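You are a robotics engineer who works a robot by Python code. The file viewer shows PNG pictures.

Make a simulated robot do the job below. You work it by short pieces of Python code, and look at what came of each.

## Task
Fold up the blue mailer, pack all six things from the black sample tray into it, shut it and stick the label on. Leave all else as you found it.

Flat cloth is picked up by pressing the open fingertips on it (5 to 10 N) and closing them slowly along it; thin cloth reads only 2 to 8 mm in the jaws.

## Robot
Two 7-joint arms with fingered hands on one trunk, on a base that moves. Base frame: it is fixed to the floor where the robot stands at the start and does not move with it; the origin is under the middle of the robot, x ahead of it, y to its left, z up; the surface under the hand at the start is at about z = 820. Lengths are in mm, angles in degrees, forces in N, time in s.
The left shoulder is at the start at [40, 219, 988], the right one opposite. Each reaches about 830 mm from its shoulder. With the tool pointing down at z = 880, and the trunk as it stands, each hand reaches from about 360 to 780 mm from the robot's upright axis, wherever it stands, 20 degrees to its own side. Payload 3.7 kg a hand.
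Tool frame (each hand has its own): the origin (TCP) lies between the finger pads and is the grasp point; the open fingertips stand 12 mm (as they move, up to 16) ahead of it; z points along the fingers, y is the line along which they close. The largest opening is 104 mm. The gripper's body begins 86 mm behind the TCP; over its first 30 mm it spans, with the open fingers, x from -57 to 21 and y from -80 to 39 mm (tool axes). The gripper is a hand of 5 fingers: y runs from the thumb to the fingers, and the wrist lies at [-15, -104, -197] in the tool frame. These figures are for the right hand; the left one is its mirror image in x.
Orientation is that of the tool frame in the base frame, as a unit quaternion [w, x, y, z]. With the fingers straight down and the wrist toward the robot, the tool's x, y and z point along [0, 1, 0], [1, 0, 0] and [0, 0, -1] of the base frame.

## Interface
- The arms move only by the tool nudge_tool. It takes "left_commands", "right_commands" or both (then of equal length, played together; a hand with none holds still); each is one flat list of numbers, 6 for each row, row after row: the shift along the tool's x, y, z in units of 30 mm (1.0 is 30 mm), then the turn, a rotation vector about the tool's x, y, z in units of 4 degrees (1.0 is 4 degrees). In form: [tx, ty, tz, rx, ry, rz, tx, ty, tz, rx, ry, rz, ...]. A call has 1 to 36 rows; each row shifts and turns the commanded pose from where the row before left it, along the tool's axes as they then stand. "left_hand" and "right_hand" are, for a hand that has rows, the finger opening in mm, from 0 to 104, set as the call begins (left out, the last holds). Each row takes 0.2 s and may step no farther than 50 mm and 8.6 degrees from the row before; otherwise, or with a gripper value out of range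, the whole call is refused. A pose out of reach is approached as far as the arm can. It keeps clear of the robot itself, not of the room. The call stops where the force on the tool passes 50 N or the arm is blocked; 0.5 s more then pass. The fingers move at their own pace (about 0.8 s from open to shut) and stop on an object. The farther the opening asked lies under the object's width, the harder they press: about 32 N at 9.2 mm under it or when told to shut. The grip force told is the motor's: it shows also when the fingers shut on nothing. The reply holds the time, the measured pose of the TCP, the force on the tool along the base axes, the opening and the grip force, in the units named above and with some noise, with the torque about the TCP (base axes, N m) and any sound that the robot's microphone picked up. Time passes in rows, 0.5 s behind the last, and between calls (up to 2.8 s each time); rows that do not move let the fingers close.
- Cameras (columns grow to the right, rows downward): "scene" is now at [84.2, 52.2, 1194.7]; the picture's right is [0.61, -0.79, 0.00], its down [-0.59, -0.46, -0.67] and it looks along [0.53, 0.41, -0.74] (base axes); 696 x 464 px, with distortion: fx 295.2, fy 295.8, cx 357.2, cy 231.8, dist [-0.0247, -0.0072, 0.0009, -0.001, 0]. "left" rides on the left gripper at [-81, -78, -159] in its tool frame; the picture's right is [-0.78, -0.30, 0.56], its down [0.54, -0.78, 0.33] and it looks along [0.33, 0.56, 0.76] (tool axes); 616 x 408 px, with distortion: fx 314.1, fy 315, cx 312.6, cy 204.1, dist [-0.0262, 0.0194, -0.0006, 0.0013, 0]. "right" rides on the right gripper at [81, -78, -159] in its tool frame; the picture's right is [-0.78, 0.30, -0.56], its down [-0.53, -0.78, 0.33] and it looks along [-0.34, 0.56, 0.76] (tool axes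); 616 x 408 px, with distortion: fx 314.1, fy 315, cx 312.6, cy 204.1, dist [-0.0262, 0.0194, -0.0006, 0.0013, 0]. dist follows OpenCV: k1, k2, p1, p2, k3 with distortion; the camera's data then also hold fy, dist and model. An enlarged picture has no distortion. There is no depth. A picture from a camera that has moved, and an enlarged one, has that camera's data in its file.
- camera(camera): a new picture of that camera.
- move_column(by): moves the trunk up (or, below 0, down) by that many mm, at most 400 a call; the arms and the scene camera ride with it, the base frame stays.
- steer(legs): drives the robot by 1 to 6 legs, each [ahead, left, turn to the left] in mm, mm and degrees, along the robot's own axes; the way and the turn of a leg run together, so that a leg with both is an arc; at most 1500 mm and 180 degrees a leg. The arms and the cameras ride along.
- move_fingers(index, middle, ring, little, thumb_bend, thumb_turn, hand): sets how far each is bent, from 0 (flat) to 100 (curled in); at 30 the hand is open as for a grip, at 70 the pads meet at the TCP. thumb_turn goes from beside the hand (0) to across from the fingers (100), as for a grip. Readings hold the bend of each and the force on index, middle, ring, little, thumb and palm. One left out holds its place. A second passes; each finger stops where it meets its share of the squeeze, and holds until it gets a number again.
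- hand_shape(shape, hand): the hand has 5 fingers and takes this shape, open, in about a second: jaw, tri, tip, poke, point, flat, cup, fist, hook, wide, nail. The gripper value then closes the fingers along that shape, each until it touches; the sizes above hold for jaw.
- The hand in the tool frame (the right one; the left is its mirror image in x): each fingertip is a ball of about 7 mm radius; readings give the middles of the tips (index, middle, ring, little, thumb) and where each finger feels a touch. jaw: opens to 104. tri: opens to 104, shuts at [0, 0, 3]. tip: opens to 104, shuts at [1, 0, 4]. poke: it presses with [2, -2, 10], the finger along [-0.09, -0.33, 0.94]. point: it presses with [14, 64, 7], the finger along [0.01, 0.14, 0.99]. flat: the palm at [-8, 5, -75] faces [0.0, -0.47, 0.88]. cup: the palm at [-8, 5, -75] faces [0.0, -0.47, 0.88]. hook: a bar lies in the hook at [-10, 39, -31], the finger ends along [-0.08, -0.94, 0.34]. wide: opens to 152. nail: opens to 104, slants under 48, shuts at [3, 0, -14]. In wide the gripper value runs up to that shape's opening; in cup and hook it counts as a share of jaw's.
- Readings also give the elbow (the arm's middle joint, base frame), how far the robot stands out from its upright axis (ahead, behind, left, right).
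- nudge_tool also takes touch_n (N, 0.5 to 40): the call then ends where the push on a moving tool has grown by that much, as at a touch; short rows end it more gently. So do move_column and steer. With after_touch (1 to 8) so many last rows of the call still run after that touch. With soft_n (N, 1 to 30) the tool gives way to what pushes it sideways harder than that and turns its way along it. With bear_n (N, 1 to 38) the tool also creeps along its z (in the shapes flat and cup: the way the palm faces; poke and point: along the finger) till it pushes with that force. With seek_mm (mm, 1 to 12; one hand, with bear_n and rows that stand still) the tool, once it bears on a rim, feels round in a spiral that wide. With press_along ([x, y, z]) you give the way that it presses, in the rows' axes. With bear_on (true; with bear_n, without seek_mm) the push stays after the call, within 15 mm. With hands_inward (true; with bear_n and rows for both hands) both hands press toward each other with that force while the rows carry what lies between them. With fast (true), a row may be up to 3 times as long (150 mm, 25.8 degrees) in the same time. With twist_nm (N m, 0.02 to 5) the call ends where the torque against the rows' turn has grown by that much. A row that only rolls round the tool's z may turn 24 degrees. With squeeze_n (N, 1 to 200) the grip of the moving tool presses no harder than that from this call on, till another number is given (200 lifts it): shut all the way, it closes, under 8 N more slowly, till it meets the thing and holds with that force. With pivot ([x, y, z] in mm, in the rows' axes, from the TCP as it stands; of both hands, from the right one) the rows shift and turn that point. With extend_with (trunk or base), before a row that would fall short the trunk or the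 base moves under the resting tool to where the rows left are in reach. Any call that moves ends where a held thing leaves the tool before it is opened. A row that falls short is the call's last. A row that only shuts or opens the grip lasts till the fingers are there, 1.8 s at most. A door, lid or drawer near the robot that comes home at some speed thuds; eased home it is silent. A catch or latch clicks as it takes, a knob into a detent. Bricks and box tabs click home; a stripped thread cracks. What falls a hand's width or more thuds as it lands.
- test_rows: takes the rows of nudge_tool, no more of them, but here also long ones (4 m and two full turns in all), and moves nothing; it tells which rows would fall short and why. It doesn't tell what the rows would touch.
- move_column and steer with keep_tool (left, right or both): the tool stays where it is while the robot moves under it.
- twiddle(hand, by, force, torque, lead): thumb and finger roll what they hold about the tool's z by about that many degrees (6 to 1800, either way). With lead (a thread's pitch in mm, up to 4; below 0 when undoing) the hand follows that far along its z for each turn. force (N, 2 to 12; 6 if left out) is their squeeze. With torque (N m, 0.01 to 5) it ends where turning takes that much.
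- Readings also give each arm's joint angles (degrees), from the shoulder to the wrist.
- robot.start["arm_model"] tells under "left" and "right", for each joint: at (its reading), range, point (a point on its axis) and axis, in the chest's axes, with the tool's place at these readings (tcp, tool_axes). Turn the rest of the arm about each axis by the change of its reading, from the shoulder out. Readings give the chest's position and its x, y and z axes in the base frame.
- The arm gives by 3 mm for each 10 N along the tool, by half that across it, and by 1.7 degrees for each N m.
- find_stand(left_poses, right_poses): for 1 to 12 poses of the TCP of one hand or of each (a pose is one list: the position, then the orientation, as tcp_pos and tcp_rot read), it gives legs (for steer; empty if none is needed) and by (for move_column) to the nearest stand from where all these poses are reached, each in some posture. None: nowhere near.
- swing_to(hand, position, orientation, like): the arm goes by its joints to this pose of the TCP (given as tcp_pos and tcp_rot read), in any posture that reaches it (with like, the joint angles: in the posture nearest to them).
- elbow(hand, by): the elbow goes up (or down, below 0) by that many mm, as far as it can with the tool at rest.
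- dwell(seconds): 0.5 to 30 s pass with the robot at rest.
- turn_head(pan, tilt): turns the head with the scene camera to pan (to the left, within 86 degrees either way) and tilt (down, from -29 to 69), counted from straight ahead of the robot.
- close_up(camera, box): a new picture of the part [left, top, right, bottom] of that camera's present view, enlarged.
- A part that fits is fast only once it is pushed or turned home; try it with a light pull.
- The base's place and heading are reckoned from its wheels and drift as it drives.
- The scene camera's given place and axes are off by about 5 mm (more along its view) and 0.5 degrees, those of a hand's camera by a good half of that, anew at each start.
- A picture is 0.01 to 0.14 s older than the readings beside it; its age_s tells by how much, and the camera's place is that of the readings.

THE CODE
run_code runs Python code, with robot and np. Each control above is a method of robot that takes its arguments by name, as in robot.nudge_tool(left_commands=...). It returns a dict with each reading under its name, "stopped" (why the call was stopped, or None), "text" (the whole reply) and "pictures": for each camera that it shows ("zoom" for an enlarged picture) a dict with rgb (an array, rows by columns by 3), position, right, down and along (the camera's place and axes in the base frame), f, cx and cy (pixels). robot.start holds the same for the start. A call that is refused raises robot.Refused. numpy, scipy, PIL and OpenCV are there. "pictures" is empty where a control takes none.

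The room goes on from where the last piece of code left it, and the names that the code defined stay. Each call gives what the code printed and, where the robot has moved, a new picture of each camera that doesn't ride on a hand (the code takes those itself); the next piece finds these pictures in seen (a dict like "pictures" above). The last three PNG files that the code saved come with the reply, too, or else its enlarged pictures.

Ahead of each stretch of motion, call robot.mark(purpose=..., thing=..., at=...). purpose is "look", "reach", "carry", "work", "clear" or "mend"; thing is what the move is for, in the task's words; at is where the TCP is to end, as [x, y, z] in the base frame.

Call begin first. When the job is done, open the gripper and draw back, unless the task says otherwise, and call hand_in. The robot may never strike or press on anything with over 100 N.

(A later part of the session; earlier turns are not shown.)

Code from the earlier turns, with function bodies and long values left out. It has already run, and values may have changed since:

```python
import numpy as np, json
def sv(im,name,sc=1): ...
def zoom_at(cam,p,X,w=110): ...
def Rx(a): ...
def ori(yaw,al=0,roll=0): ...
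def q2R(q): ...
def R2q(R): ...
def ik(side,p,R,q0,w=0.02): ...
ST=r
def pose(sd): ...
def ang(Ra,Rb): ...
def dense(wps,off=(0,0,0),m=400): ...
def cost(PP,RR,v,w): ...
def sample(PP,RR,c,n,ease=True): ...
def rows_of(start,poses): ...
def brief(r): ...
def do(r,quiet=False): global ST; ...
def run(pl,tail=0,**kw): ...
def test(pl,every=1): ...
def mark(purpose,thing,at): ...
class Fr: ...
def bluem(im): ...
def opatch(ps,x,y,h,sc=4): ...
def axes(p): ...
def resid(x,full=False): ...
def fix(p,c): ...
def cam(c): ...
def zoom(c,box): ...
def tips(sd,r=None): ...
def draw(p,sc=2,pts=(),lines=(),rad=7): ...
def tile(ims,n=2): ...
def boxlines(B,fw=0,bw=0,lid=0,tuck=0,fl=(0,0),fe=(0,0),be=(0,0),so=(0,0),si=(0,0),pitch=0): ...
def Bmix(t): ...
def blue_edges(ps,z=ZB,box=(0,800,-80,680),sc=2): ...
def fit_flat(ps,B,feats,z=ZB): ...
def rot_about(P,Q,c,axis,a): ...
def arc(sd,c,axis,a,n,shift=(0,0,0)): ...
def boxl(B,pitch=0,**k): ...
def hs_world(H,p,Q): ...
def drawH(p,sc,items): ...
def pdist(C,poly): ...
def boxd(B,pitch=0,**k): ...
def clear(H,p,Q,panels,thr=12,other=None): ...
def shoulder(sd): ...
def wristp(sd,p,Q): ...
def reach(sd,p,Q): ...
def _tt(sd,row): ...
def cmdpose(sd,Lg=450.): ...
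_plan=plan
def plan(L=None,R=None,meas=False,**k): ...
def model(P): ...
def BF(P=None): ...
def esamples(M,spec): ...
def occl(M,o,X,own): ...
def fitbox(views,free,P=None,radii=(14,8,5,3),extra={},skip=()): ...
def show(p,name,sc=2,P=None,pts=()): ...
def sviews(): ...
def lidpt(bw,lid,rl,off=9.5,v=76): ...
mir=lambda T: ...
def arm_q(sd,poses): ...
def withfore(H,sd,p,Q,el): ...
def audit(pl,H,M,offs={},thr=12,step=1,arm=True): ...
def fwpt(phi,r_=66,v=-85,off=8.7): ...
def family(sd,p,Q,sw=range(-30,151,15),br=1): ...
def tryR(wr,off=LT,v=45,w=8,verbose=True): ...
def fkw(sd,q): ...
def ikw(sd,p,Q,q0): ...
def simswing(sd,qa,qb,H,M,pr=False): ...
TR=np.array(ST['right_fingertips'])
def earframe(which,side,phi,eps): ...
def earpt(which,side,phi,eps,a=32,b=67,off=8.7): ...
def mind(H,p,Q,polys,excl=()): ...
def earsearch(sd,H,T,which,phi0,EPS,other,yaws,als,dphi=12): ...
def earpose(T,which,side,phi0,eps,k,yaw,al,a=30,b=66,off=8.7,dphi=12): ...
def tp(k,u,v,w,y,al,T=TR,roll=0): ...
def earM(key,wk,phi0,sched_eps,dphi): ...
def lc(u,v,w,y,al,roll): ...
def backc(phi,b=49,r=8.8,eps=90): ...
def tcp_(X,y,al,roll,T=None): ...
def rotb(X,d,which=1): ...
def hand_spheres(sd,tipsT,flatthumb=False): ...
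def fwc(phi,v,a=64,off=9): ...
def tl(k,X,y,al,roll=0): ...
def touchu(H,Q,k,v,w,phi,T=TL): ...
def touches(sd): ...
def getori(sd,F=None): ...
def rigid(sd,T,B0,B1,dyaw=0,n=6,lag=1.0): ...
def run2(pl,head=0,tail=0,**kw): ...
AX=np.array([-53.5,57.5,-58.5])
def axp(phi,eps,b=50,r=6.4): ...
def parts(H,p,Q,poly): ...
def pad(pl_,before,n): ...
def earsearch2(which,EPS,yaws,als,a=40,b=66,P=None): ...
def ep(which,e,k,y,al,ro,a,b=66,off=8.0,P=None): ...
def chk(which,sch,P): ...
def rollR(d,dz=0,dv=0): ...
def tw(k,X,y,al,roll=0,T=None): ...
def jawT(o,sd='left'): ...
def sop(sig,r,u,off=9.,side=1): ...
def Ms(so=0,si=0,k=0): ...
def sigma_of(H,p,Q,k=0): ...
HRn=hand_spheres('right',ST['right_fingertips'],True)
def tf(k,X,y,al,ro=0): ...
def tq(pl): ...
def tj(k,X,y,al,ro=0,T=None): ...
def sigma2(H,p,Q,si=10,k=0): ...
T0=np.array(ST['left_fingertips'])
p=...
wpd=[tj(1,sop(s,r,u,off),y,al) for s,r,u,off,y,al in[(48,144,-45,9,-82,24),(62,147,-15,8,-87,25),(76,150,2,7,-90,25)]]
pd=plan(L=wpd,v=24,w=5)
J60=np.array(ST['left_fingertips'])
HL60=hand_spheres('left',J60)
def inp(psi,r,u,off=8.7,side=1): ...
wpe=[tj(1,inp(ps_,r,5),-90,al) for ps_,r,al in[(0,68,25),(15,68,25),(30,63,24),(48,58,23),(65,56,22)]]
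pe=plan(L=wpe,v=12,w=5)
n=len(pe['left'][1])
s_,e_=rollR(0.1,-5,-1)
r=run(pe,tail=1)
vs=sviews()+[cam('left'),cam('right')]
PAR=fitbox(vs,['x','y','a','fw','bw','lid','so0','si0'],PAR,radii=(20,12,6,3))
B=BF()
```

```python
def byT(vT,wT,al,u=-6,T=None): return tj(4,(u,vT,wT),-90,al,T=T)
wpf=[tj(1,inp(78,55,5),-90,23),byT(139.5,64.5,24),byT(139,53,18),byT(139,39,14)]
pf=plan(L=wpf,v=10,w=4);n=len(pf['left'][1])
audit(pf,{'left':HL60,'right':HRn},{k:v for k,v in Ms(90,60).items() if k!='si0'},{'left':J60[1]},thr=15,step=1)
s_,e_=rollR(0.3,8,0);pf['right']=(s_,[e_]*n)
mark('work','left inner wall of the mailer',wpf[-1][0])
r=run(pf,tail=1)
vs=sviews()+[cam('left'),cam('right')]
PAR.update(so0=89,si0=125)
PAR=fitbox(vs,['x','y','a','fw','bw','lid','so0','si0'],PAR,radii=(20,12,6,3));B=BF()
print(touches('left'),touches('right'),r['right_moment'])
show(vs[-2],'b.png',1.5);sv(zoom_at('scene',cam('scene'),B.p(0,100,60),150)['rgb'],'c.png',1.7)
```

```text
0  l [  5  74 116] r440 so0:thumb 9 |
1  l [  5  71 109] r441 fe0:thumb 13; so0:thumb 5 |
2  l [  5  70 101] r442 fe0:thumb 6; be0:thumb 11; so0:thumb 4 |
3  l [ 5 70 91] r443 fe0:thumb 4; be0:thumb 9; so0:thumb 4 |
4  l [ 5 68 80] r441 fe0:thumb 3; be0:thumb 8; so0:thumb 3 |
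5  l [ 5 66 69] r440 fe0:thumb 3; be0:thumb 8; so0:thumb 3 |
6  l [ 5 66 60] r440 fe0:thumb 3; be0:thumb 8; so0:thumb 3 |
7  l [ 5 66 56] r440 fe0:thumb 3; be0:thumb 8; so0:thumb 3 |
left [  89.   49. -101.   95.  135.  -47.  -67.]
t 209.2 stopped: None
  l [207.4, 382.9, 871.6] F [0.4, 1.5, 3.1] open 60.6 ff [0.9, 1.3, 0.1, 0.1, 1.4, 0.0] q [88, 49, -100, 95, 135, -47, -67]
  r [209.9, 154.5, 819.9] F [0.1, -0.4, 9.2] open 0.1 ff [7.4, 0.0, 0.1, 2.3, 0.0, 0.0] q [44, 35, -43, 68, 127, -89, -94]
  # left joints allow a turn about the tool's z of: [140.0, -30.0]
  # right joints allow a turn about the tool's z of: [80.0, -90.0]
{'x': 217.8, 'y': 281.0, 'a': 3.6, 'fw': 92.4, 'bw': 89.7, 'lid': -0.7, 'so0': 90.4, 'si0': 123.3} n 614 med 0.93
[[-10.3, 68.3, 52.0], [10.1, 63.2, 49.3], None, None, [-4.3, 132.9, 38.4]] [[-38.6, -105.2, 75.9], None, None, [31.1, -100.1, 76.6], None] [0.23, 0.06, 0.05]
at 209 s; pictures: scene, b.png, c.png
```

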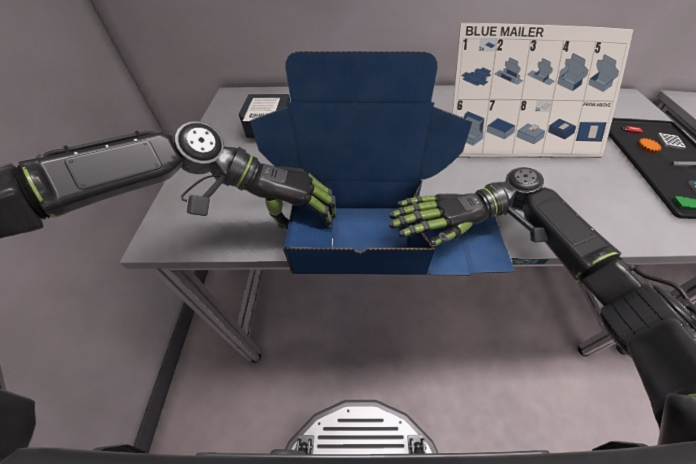

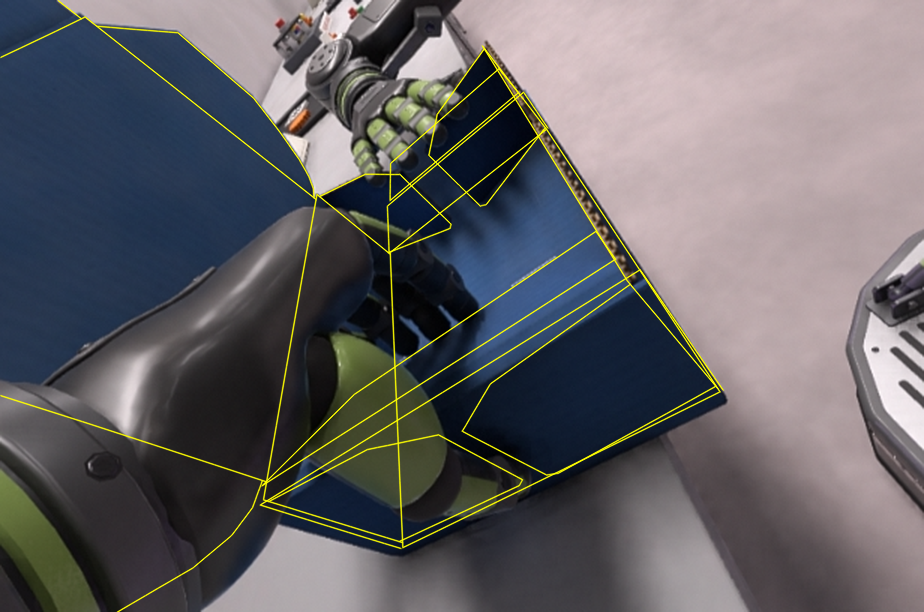

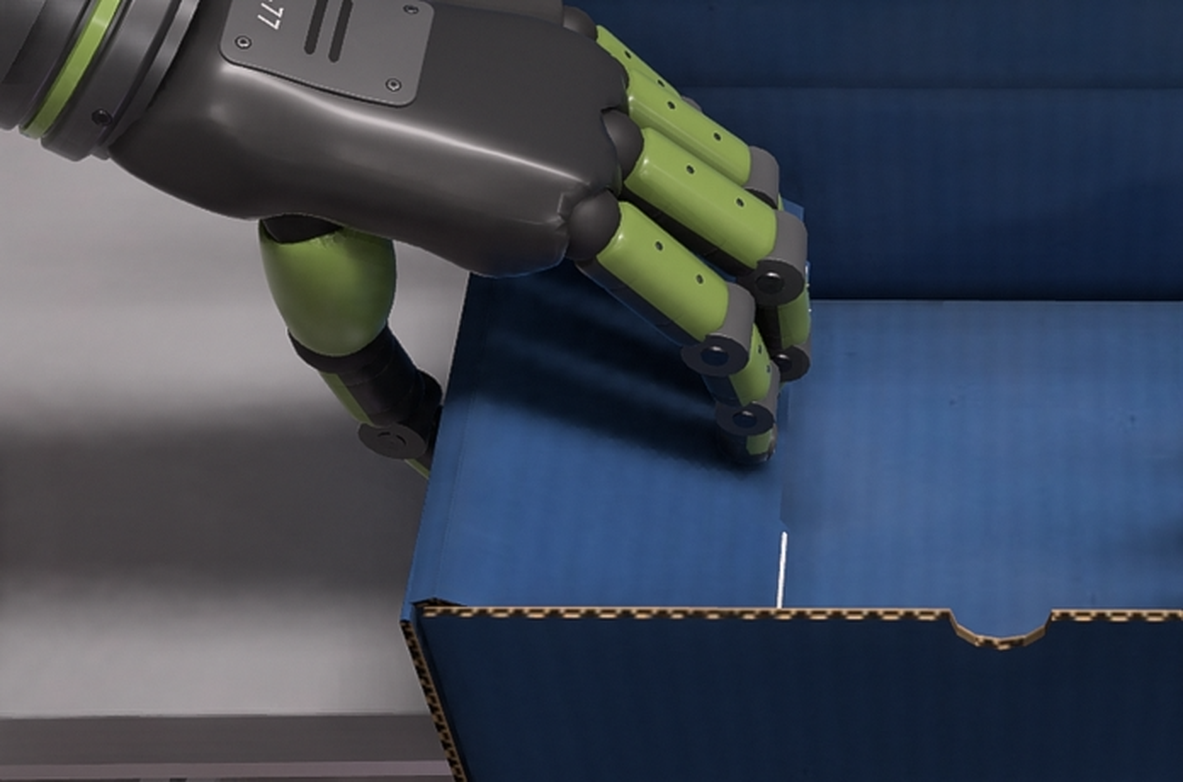

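```python
p,Q=cmdpose('left');print(B.inv(p))
wpg=[(B.p(-6,116,47),B.r(-90,8)),(B.p(-6,127,42),B.r(-90,1))]
pg=plan(L=wpg,v=11,w=6,ease=False);n=len(pg['left'][1]);print(n)
s_,e_=rollR(0.1,-5,0);pg['right']=(s_,[e_]*n)
mark('work','left inner wall of the mailer',wpg[-1][0])
r=run(pg,tail=4,left_hand=0,squeeze_n=7)
print(r['text'])
vs=sviews()+[cam('left'),cam('right')]
PAR.update(so0=90,si0=175)
PAR=fitbox(vs,['x','y','a','fw','bw','lid'],PAR,radii=(12,6,3));B=BF()
print(touches('left'),touches('right'),r['right_moment'])
sv(vs[-2]['rgb'],'b.png',1.5);sv(zoom_at('scene',cam('scene'),B.p(0,115,40),120)['rgb'],'c.png',1.7)
```

```text
[ -5.9016369  102.64148756  51.36827505]
3
t 210.3 stopped: stopped in row 4 (left hand): the held thing left the tool; the commanded pose is now the measured one
  l [205.8, 395.5, 864.9] F [-0.4, -2.1, 0.9] open 44.7 ff [1.5, 0.8, 0.1, 0.1, 1.0, 0.1] q [91, 48, -104, 96, 128, -49, -61]
  r [210.5, 154.0, 820.8] F [0.2, 0.0, 5.9] open 95.8 ff [4.3, 0.1, 0.0, 1.9, 0.0, 0.0] q [44, 35, -43, 67, 127, -90, -94]
  # left joints allow a turn about the tool's z of: [140.0, -30.0]
  # right joints allow a turn about the tool's z of: [80.0, -90.0]
  # stopped in row 4 (left hand): the held thing left the tool; the commanded pose is now the measured one
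clock: 210.3
left_tcp_pos: [205.8, 395.5, 864.9]
left_tcp_rot: [0.063, 0.998, 0.032, 0.001]
left_wrist_force: [-0.4, -2.1, 0.9]
left_moment: [-0.04, 0.01, 0.03]
left_grip_width: 44.7
left_finger_force: 4.7
left_shape: wide
left_bend: [53.0, 52.0, 51.0, 56.0, 54.0, 100.0]
left_finger forces: [1.5, 0.8, 0.1, 0.1, 1.0, 0.1]
left_fingertips: [[-5.8, 29.3, 3.5], [11.4, 31.2, 4.0], [27.0, 31.6, 1.2], [42.9, 27.5, -11.6], [-1.0, -25.2, 2.1]]
left_touch: [[-6.1, 24.8, 6.6], [10.5, 25.9, 7.4], -, -, [-1.3, -19.7, 3.1]]
left_joint angles: [91.4, 48.0, -103.5, 95.8, 128.3, -49.0, -60.6]
left_elbow: [-8.4, 709.5, 1109.1]
right_tcp_pos: [210.5, 154.0, 820.8]
right_tcp_rot: [-0.039, -0.181, 0.924, 0.334]
right_wrist_force: [0.2, 0.0, 5.9]
right_moment: [0.1, 0.02, 0.05]
right_grip_width: 95.8
right_finger_force: 0.0
right_shape: flat
right_bend: [4.0, 0.0, 1.0, 0.0, 70.0, 0.0]
right_finger forces: [4.3, 0.1, 0.0, 1.9, 0.0, 0.0]
right_fingertips: [[12.1, 92.5, -21.7], [-10.0, 106.2, -20.6], [-33.1, 97.5, -23.3], [-56.7, 74.7, -35.5], [40.5, 57.1, -46.6]]
right_touch: [[11.6, 68.2, -42.1], -, -, [-55.7, 54.2, -49.9], -]
right_joint angles: [43.9, 34.9, -42.9, 67.3, 127.0, -89.5, -93.9]
right_elbow: [13.8, -124.8, 928.9]
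left joints allow a turn about the tool's z of: [140.0, -30.0]
right joints allow a turn about the tool's z of: [80.0, -90.0]
trunk travel left (down, up): [-348.0, 123.0]
robot x, y, heading: [-247.1, 251.7, 3.5]
stands out: [569.0, 375.0, 514.0, 466.0]
chest position: [-244.5, 250.2, 1109.5]
chest axes: [[0.998, 0.0635, -0.0016], [-0.0635, 0.998, 0.0001], [0.0016, 0.0, 1.0]]
head pan, tilt: [-0.1, 52.0]
stopped in row 4 (left hand): the held thing left the tool; the commanded pose is now the measured one
{'x': 218.6, 'y': 280.7, 'a': 3.7, 'fw': 93.3, 'bw': 88.3, 'lid': -0.5} n 544 med 0.94
[[-11.5, 90.0, 41.5], [5.1, 88.7, 40.8], None, None, [-6.7, 134.5, 39.4]] [[-38.8, -105.5, 75.9], None, None, [30.2, -100.3, 76.4], None] [0.1, 0.02, 0.05]
at 211 s; pictures: scene, b.png, c.png
```

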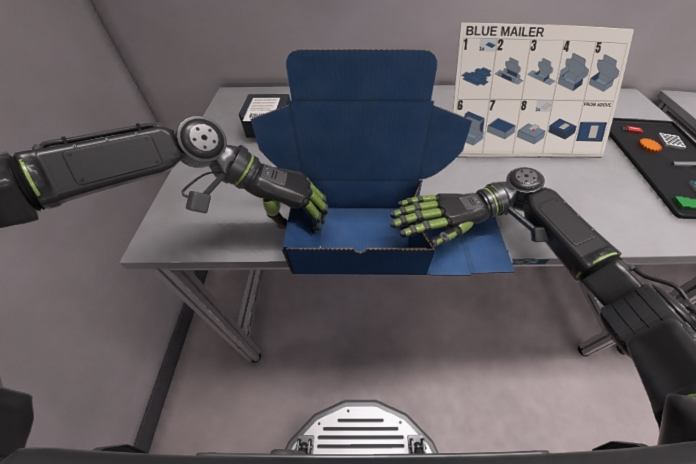

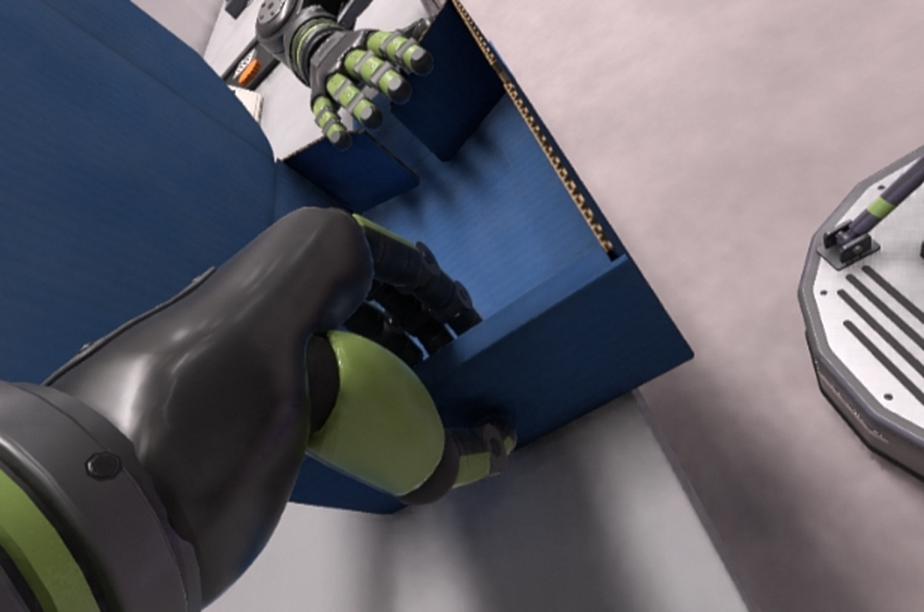

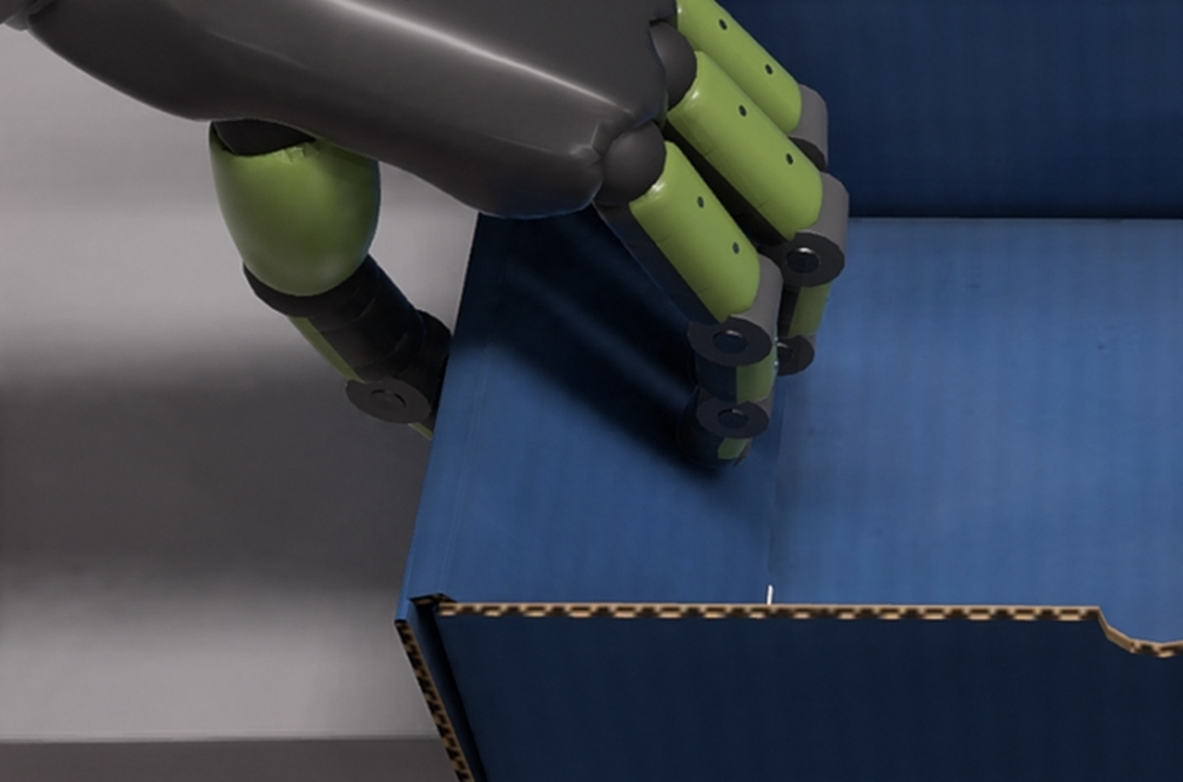

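```python
p,Q=cmdpose('left');print(B.inv(p),getori('left'),B.inv(cmdpose('right')[0]+cmdpose('right')[1]@AX))
wpg=[(B.p(-6,126,42),B.r(-90,1))]
pg=plan(L=wpg,v=14,w=7,ease=False);n=len(pg['left'][1]);print(n)
s_,e_=rollR(0.2,-6,0);pg['right']=(s_,[e_]*n)
r=run(pg,tail=5,left_hand=0,squeeze_n=16)
print({k:r[k] for k in r if 'sound' in k or 'left_f' in k or 'left_b' in k});print([l for l in r['text'].split('\n') if ':' not in l or 'ound' in l or 'click' in l])
vs=sviews()+[cam('left'),cam('right')]
PAR=fitbox(vs,['x','y','a','fw','bw','lid'],PAR,radii=(12,6,3));B=BF()
print(touches('left'),touches('right'),r['right_moment'])
sv(vs[-2]['rgb'],'b.png',1.5);sv(zoom_at('scene',cam('scene'),B.p(0,115,40),120)['rgb'],'c.png',1.7)
```

```text
[ -6.83140169 118.70049865  45.73443678] [-90.    7.2  -0.1] [  28.02527214 -103.14807037   83.06233689]
1
t 212.9 stopped: None
  l [204.1, 406.1, 862.6] F [0.2, 5.0, -0.8] open 16.2 ff [3.7, 1.2, 0.0, 0.2, 10.1, 0.1] q [95, 46, -106, 96, 123, -51, -55]
  r [211.4, 154.1, 820.1] F [-1.6, -0.5, 14.5] open 0.2 ff [10.4, 0.0, 0.1, 3.3, 0.5, 0.0] q [44, 34, -43, 66, 127, -90, -95]
  # left joints allow a turn about the tool's z of: [140.0, -30.0]
  # right joints allow a turn about the tool's z of: [80.0, -90.0]
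{'left_finger_force': 15.8, 'left_bend': [68.0, 67.0, 60.0, 68.0, 64.0, 100.0], 'left_finger forces': [3.7, 1.2, 0.0, 0.2, 10.1, 0.1], 'left_fingertips': [[-6.6, 11.6, 2.8], [11.2, 12.3, 3.8], [27.9, 21.1, 0.0], [43.1, 13.4, -12.2], [0.5, -8.6, 1.6]]}
[]
{'x': 219.0, 'y': 278.0, 'a': 3.8, 'fw': 91.5, 'bw': 90.9, 'lid': -3.2} n 551 med 0.9
[[-12.3, 123.2, 39.2], [4.1, 121.6, 39.1], None, None, [-6.5, 133.0, 41.3]] [[-38.3, -104.8, 76.7], None, None, [30.2, -96.3, 75.7], [-65.6, -117.7, 71.2]] [0.32, 0.02, 0.08]
at 213 s; pictures: scene, b.png, c.png
```

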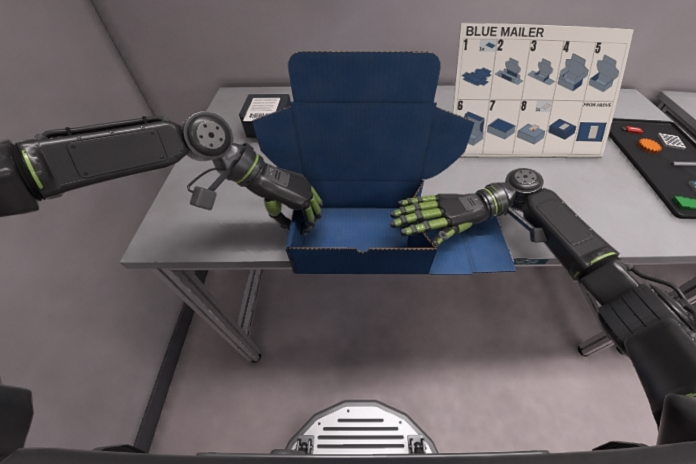

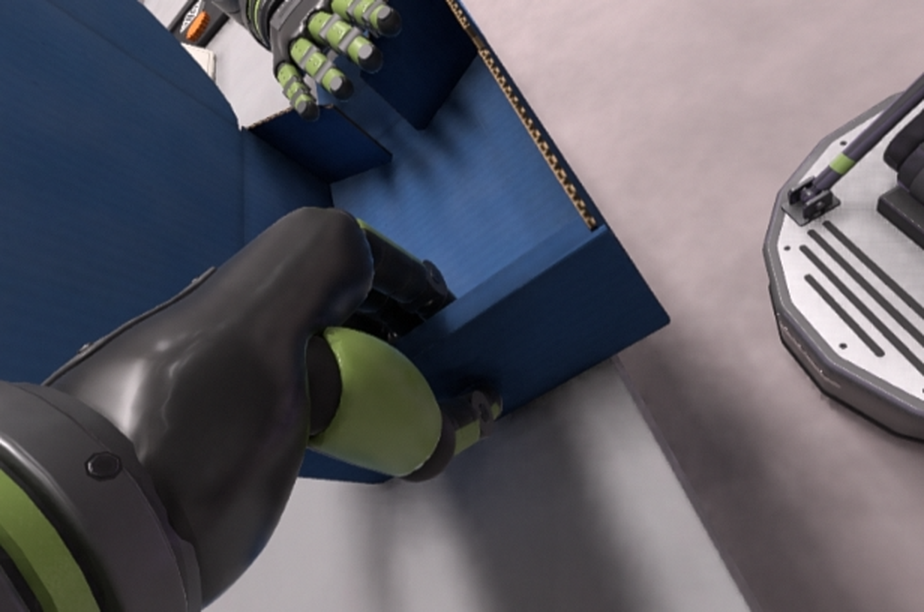

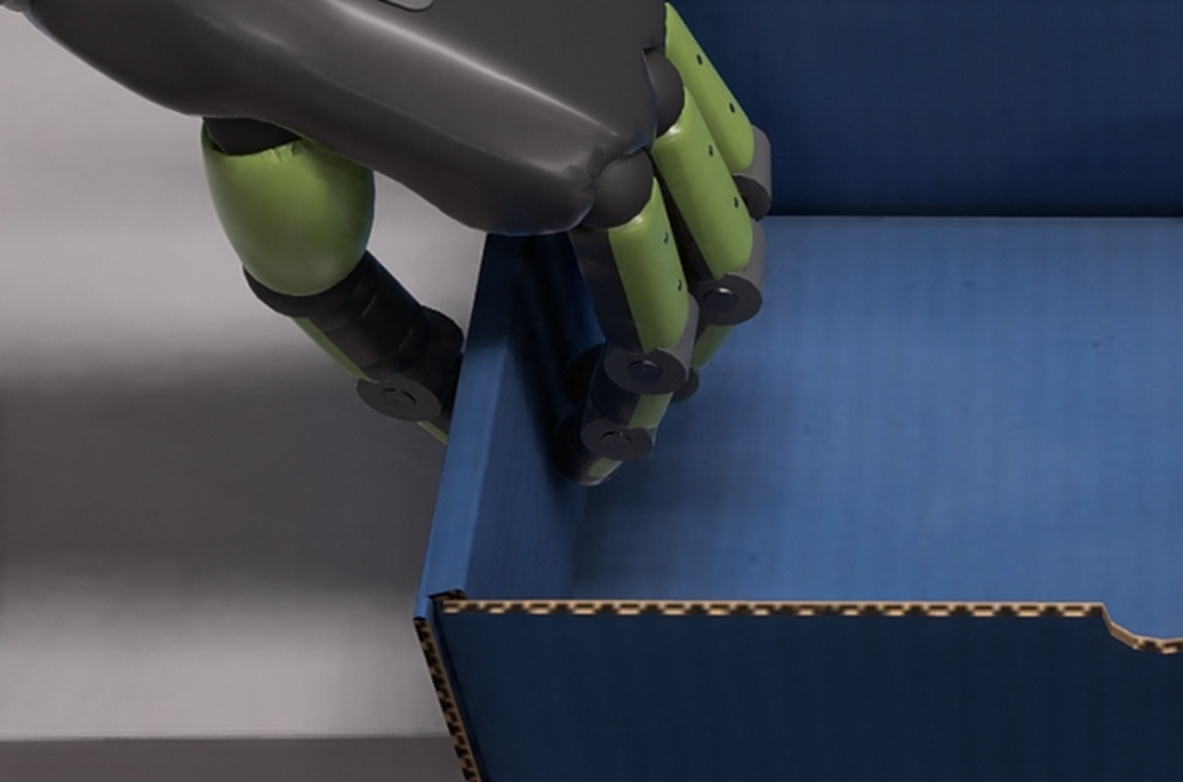

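```python
print(r['text'][-600:])
s=cam('scene');pr=cam('right')
sv(zoom_at('scene',s,B.p(30,120,5),60)['rgb'],'a.png',1.5)
sv(zoom_at('scene',s,B.p(-80,125,80),30)['rgb'],'b.png',1.2)
sv(pr['rgb'],'c.png',1.5)
```

```text
0]]
right_touch: [[12.3, 67.9, -44.2], -, -, [-55.4, 55.5, -48.8], [42.5, 62.2, -43.6]]
right_joint angles: [43.9, 34.5, -42.8, 66.3, 127.0, -90.0, -94.6]
right_elbow: [15.1, -122.2, 925.3]
left joints allow a turn about the tool's z of: [140.0, -30.0]
right joints allow a turn about the tool's z of: [80.0, -90.0]
trunk travel left (down, up): [-348.0, 123.0]
robot x, y, heading: [-247.1, 251.8, 3.5]
stands out: [569.0, 375.0, 510.0, 463.0]
chest position: [-244.9, 251.7, 1110.8]
chest axes: [[0.998, 0.0635, -0.0011], [-0.0635, 0.998, -0.0009], [0.001, 0.001, 1.0]]
head pan, tilt: [-0.1, 52.0]
at 213 s; pictures: a.png, b.png, c.png
```

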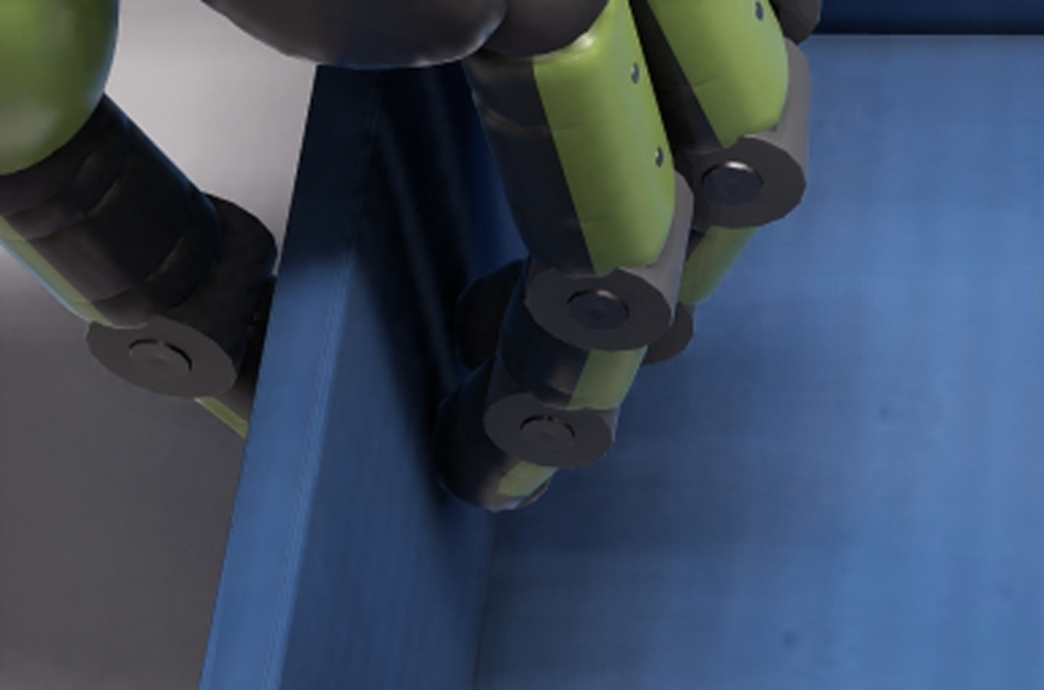

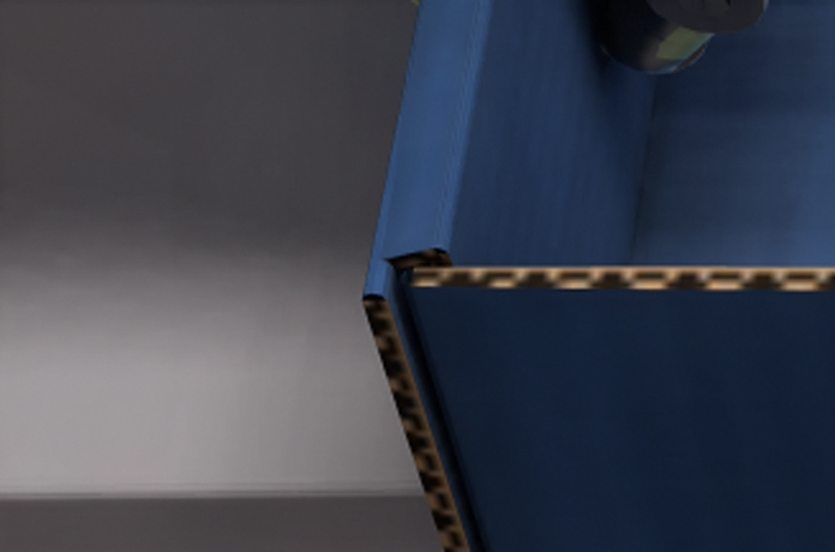

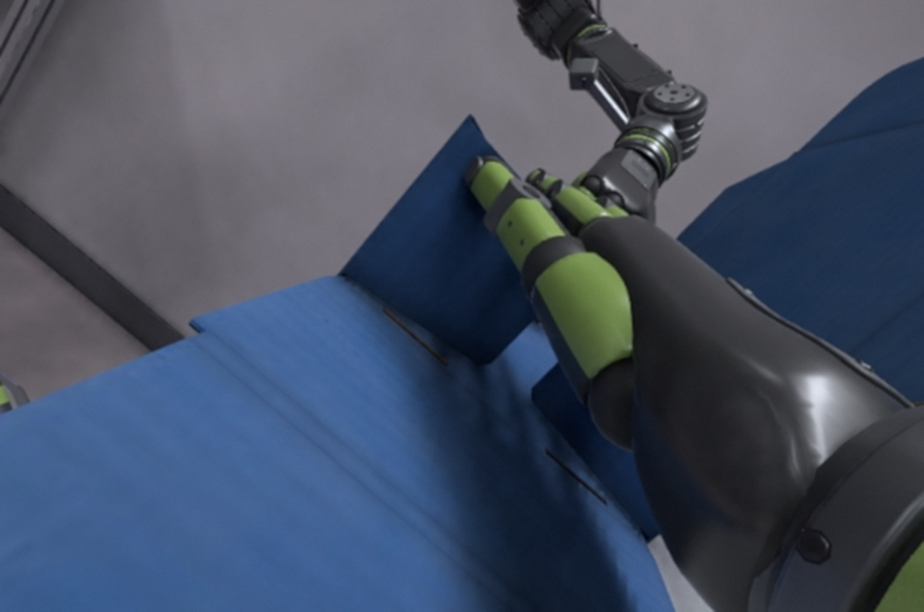

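```python
def sounds(r):
    known=('clock','left_','right_','left joints','right joints','trunk travel','robot x','stands out','chest','head pan')
    return [l for l in r['text'].split('\n') if not l.startswith(known)]
p,Q=cmdpose('left')
wp=[(p+B.R@[0,2,0],Q),(p+B.R@[0,2,-4],Q)]
pg={'left':((p,Q),[wp[0],wp[0],wp[0],(p+B.R@[0,2,-2],Q),wp[1]])}
mark('work','left inner wall of the mailer',wp[-1][0])
r=run(pg,tail=2,left_hand=0,squeeze_n=32)
print(sounds(r),r['left_finger_force'],touches('left'),touches('right'))
s=cam('scene')
sv(zoom_at('scene',s,B.p(-80,125,80),30)['rgb'],'b.png',1.2)
```

```text
t 214.8 stopped: None
  l [204.4, 405.8, 860.8] F [-1.0, 3.9, 4.3] open 8.1 ff [16.0, 7.9, 0.9, 1.5, 29.5, 0.1] q [94, 46, -106, 96, 123, -51, -56]
  r [210.4, 154.2, 820.3] F [-0.3, -0.3, 11.7] open 0.2 ff [10.1, 0.1, 0.0, 1.8, 0.9, 0.0] q [44, 34, -43, 66, 127, -90, -95]
  # left joints allow a turn about the tool's z of: [140.0, -30.0]
[] 31.4 [[-14.9, 122.1, 37.5], [5.2, 122.6, 37.8], [20.7, 122.9, 41.9], [35.4, 121.4, 53.3], [-7.6, 131.9, 39.9]] [[-39.2, -104.3, 77.2], None, None, [30.5, -97.6, 76.0], [-65.3, -117.2, 69.4]]
at 215 s; pictures: scene, b.png
```

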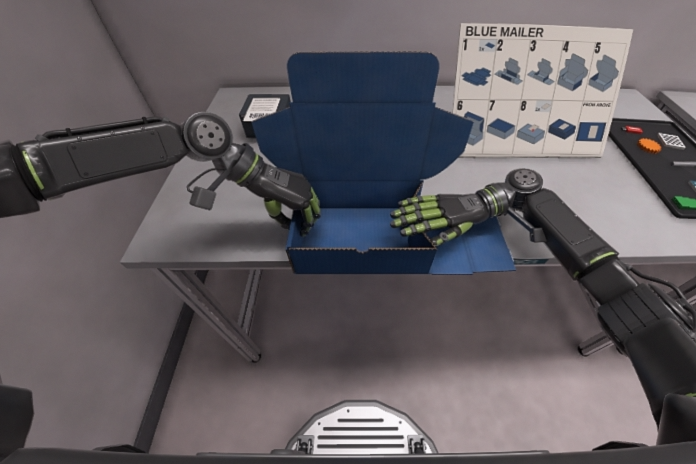

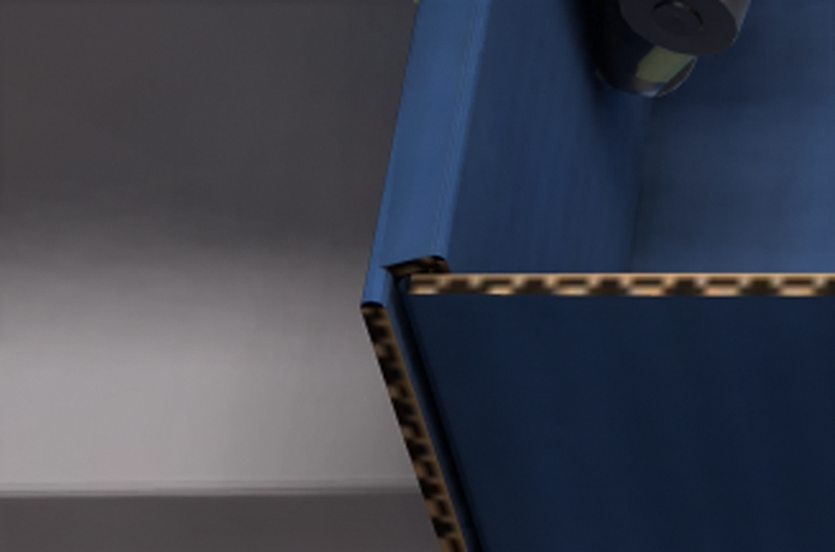

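```python
PAR.update(so0=90,si0=180,fw=91,bw=90.5,lid=-1,fe0=90,be0=90,fe1=93,be1=93)
HLn=hand_spheres('left',ST['left_fingertips'])
TRn=np.array(ST['right_fingertips']);TRn[0]=TR[0];TRn[3]=TR[3];HRn=hand_spheres('right',TRn,True)
def tr(k,X,y,al,ro=0): return tw(k,X,y,al,ro,T=TRn)
s_,e1=rollR(0,6,0);print(B.inv(e1[0]+e1[1]@AX))
e2=(e1[0]+B.R@[0,-22,0],e1[1]);e3=(e2[0]+[0,0,22],e2[1])
p1=plan(R=[e1,e2],v=7)
wp=[e3,tr(1,(-22,-40,128),95,32),tr(1,(-42,70,126),74,20),tr(1,(-50,122,112),66,15),tr(1,(-50,124,97),66,15)]
p2=_plan(R=wp,start={'right':e2},v=32,w=6)
audit(p2,{'left':HLn,'right':HRn},model(PAR),{'right':TRn[1]},thr=12)
p,Q=tr(1,(-50,124,90),66,15);print(clear(HRn,p,Q,model(PAR),12,(HLn,)+pose('left')))
print(tq({'right':(p1['right'][0],p1['right'][1]+p2['right'][1])}))
```

```text
[  28.34590866 -100.38693729   82.14275969]
0  r [-32 -76  96] r531 fe1:index 11; be1:little 11 |
1  r [-28 -71 112] r512  |
2  r [-24 -54 124] r483  |
3  r [-22 -36 129] r454  |
4  r [-24 -11 130] r420  |
5  r [-31  17 131] r383  |
6  r [-38  46 129] r350  |
7  r [-43  74 125] r325 other middle-index 23 |
8  r [-49 103 120] r312 other ring-index 6 |
9  r [-50 122 111] r307 other ring-index 2 |
10  r [-50 124  97] r311 fw:index 10; fe0:middle 11; so0:middle 6; si0:middle 6; other ring-index 3 |
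right [ 44.  31. -57. 127.  50. -64.  12.]
fw:index 4; fe0:middle 4; so0:middle -1; si0:middle -1; other ring-index 3
every row is in reach
at 215 s; pictures: scene
```

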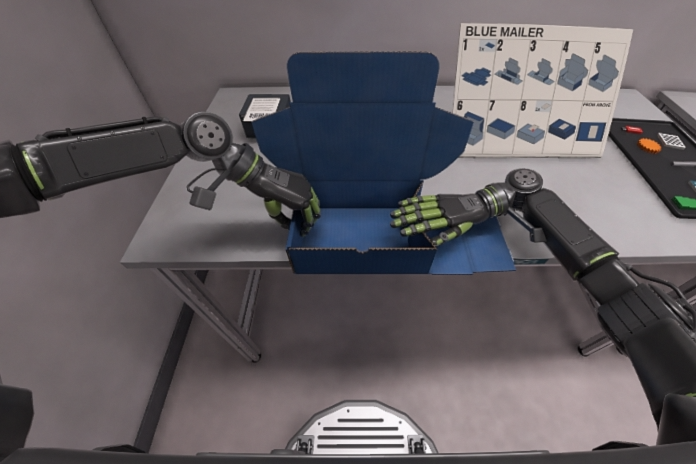

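```python
wp=[e3,tr(1,(-24,-40,128),95,32),tr(1,(-48,70,126),74,20,5),tr(1,(-58,120,114),66,15,10),tr(1,(-57,124,98),66,15,10)]
p2=_plan(R=wp,start={'right':e2},v=32,w=6)
print([clear(HRn,*x,model(PAR),8,(HLn,)+pose('left')) for x in p2['right'][1][-4:]],clear(HRn,*tr(1,(-57,124,86),66,15,10),model(PAR),8,(HLn,)+pose('left')))
mark('reach','top of the left side wall',wp[-1][0])
r=run({'right':(p1['right'][0],p1['right'][1]+p2['right'][1])})
print(sounds(r),touches('left'))
vs=sviews()+[cam('left'),cam('right')]
PAR=fitbox(vs,['x','y','a','fw','bw','lid','fe1','be1'],PAR,radii=(16,10,6,3));B=BF()
p,Q=pose('right');print([np.round(B.inv(p+Q@np.array(t)),1).tolist() for t in ST['right_fingertips']],touches('left'))
show(vs[-2],'a.png',1.5);sv(vs[-1]['rgb'],'b.png',1.5);sv(zoom_at('scene',cam('scene'),B.p(-50,120,80),60)['rgb'],'c.png',1.4)
```

```text
['other middle-index 27', 'other ring-index 13', 'other ring-index 10', 'so0:middle 7; si0:middle 7; other ring-index 10'] fw:index 2; fe0:middle -0; so0:middle -4; si0:middle -4; other ring-index 10
t 218.4 stopped: None
  l [205.2, 404.3, 861.2] F [0.2, 0.2, 4.1] open 8.7 ff [16.6, 7.4, 1.7, 2.6, 28.3, 0.0] q [94, 46, -106, 96, 123, -51, -56]
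  r [103.4, 313.3, 872.0] F [0.2, 0.1, -0.1] open 0.2 ff [0.0, 0.0, 0.0, 0.0, 0.0, 0.0] q [49, 35, -61, 125, 60, -57, 16]
  # right joints allow a turn about the tool's z of: [130.0, -200.0]
[] [[-12.5, 120.2, 38.1], [4.8, 120.5, 39.4], [21.6, 121.6, 41.9], [36.1, 121.2, 53.1], [-6.4, 130.3, 40.1]]
{'x': 220.1, 'y': 277.9, 'a': 3.9, 'fw': 92.7, 'bw': 88.6, 'lid': -3.3, 'fe1': 100.1, 'be1': 88.4} n 339 med 0.51
[[-81.6, 123.8, 102.2], [-57.7, 124.6, 97.0], [-40.6, 107.0, 93.2], [-29.8, 76.1, 95.9], [-123.7, 94.8, 119.1]] [[-13.3, 120.4, 38.1], [4.0, 120.6, 39.4], [20.8, 121.7, 41.9], [35.4, 121.3, 53.1], [-7.1, 130.5, 40.1]]
at 218 s; pictures: scene, a.png, b.png, c.png
```

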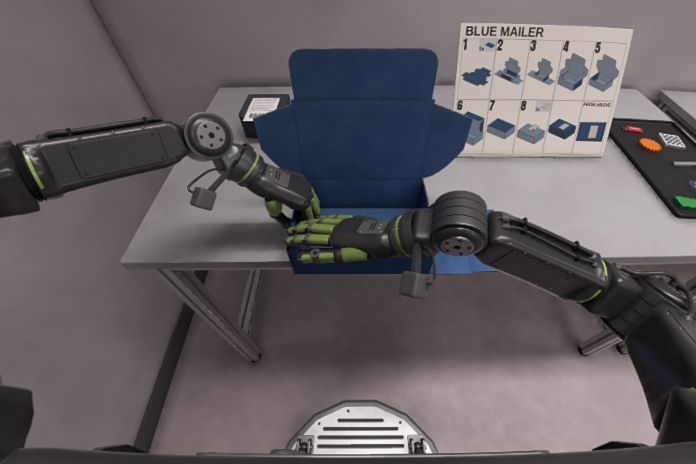

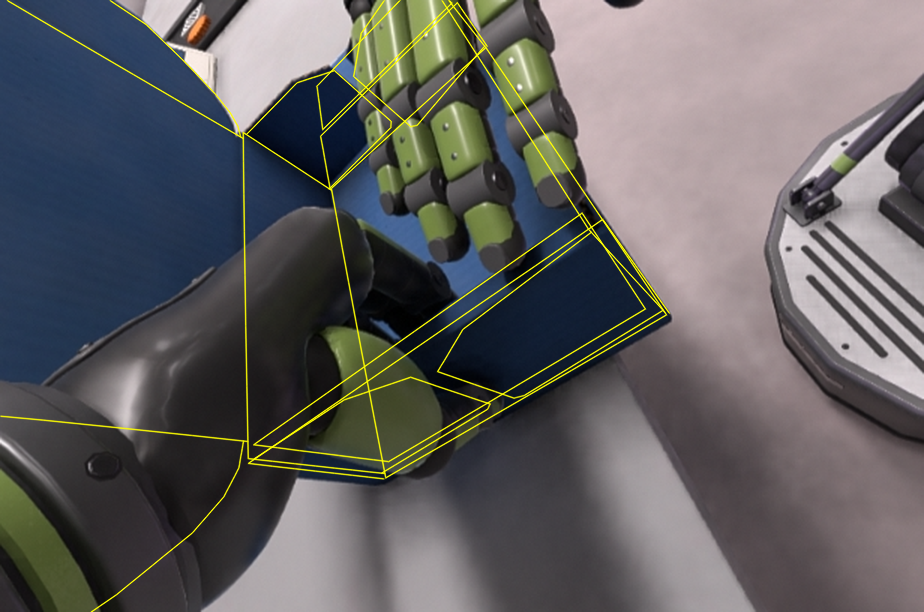

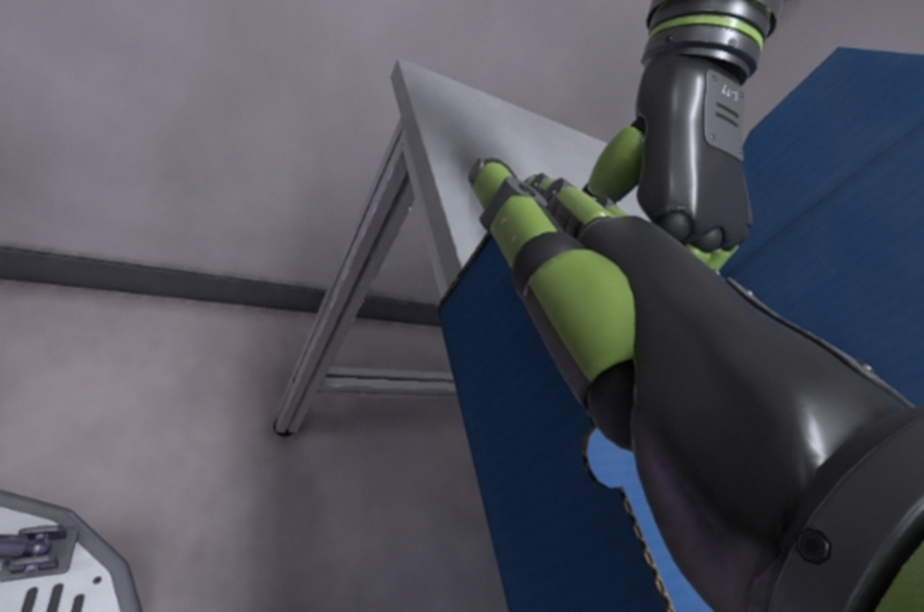

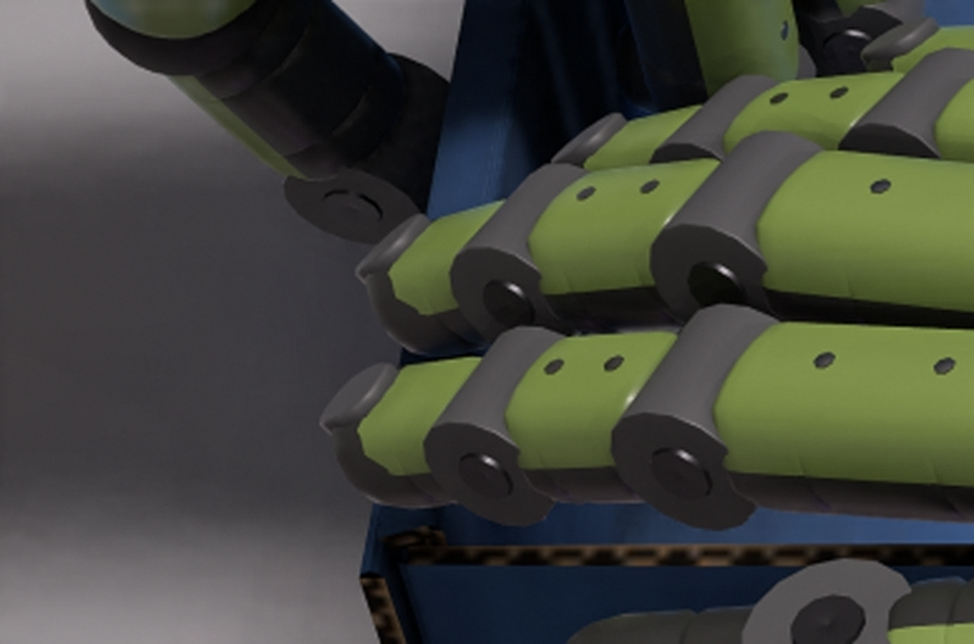

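```python
p,Q=cmdpose('right');pl_,Ql_=cmdpose('left')
ps=[(p+B.R@[0,-2.5,-3],Q)]+[(p+B.R@[0,-3,-3-3.5*i],Q) for i in range(1,8)]
pg={'right':((p,Q),ps),'left':((pl_,Ql_),[(pl_,Ql_)]*len(ps))}
mark('work','top of the left side wall',ps[-1][0])
r=run(pg,tail=0,left_hand=0,squeeze_n=14,touch_n=16)
print(sounds(r),r['left_finger_force'],touches('left'),touches('right'))
sv(zoom_at('scene',cam('scene'),B.p(-70,122,80),35)['rgb'],'c.png',1.4)
```

```text
t 220.5 stopped: None
  l [204.1, 404.8, 861.4] F [-1.9, 3.3, 4.6] open 11.5 ff [4.9, 2.6, 0.6, 0.0, 11.5, 0.0] q [94, 46, -106, 96, 123, -51, -56]
  r [105.2, 310.0, 850.9] F [-1.3, -4.3, 8.8] open 0.2 ff [2.0, 9.1, 0.1, 0.0, 0.1, 0.1] q [45, 36, -62, 124, 58, -52, 13]
  # left joints allow a turn about the tool's z of: [140.0, -30.0]
  # right joints allow a turn about the tool's z of: [80.0, -200.0]
[] 14.1 [[-13.3, 122.7, 38.2], [3.7, 123.3, 38.4], [19.5, 123.2, 42.1], None, [-7.6, 132.7, 39.3]] [[-80.9, 119.8, 81.8], [-53.0, 128.8, 86.5], None, None, None]
at 221 s; pictures: scene, c.png
```

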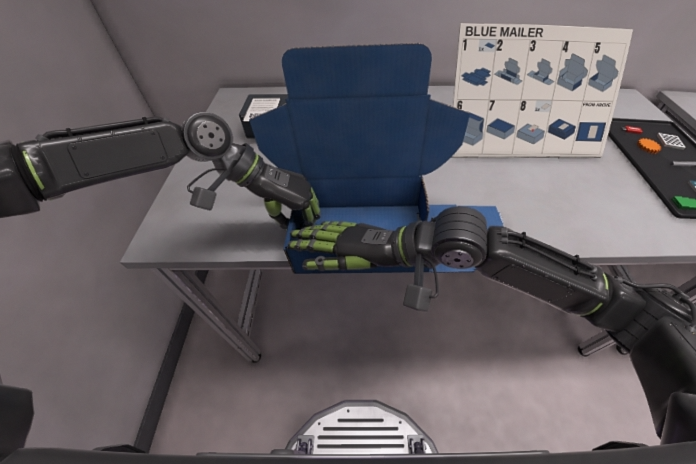

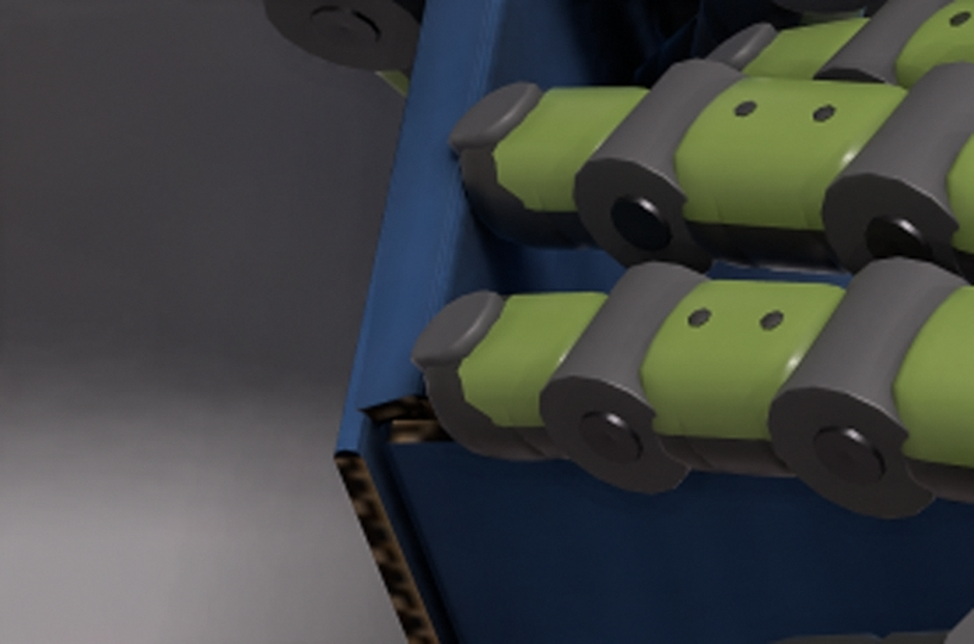

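```python
vs=sviews()+[cam('left'),cam('right')]
PAR=fitbox(vs,['x','y','a','fw','bw','lid','fe1','be1'],{**PAR,'a':7},radii=(20,12,6,3));B=BF()
p,Q=pose('right');print([np.round(B.inv(p+Q@np.array(t)),1).tolist() for t in ST['right_fingertips']],touches('right'),touches('left'),getori('left'),getori('right'))
show(cam('scene'),'a.png',2);show(vs[-2],'b.png',1.5)
```

```text
{'x': 223.2, 'y': 279.9, 'a': 5.4, 'fw': 78.2, 'bw': 89.6, 'lid': -8.0, 'fe1': 104.2, 'be1': 84.7} n 268 med 0.99
[[-80.6, 120.5, 88.2], [-54.0, 121.1, 83.9], [-40.6, 101.6, 75.7], [-30.7, 70.4, 77.8], [-124.6, 91.0, 99.3]] [[-81.0, 120.2, 81.8], [-52.9, 128.5, 86.5], None, None, None] [[-13.3, 121.4, 38.2], [3.7, 121.5, 38.4], [19.5, 121.0, 42.1], None, [-7.4, 131.2, 39.3]] [-91.7   1.   -0.1] [64.7 17.2  9.6]
at 221 s; pictures: a.png, b.png
```

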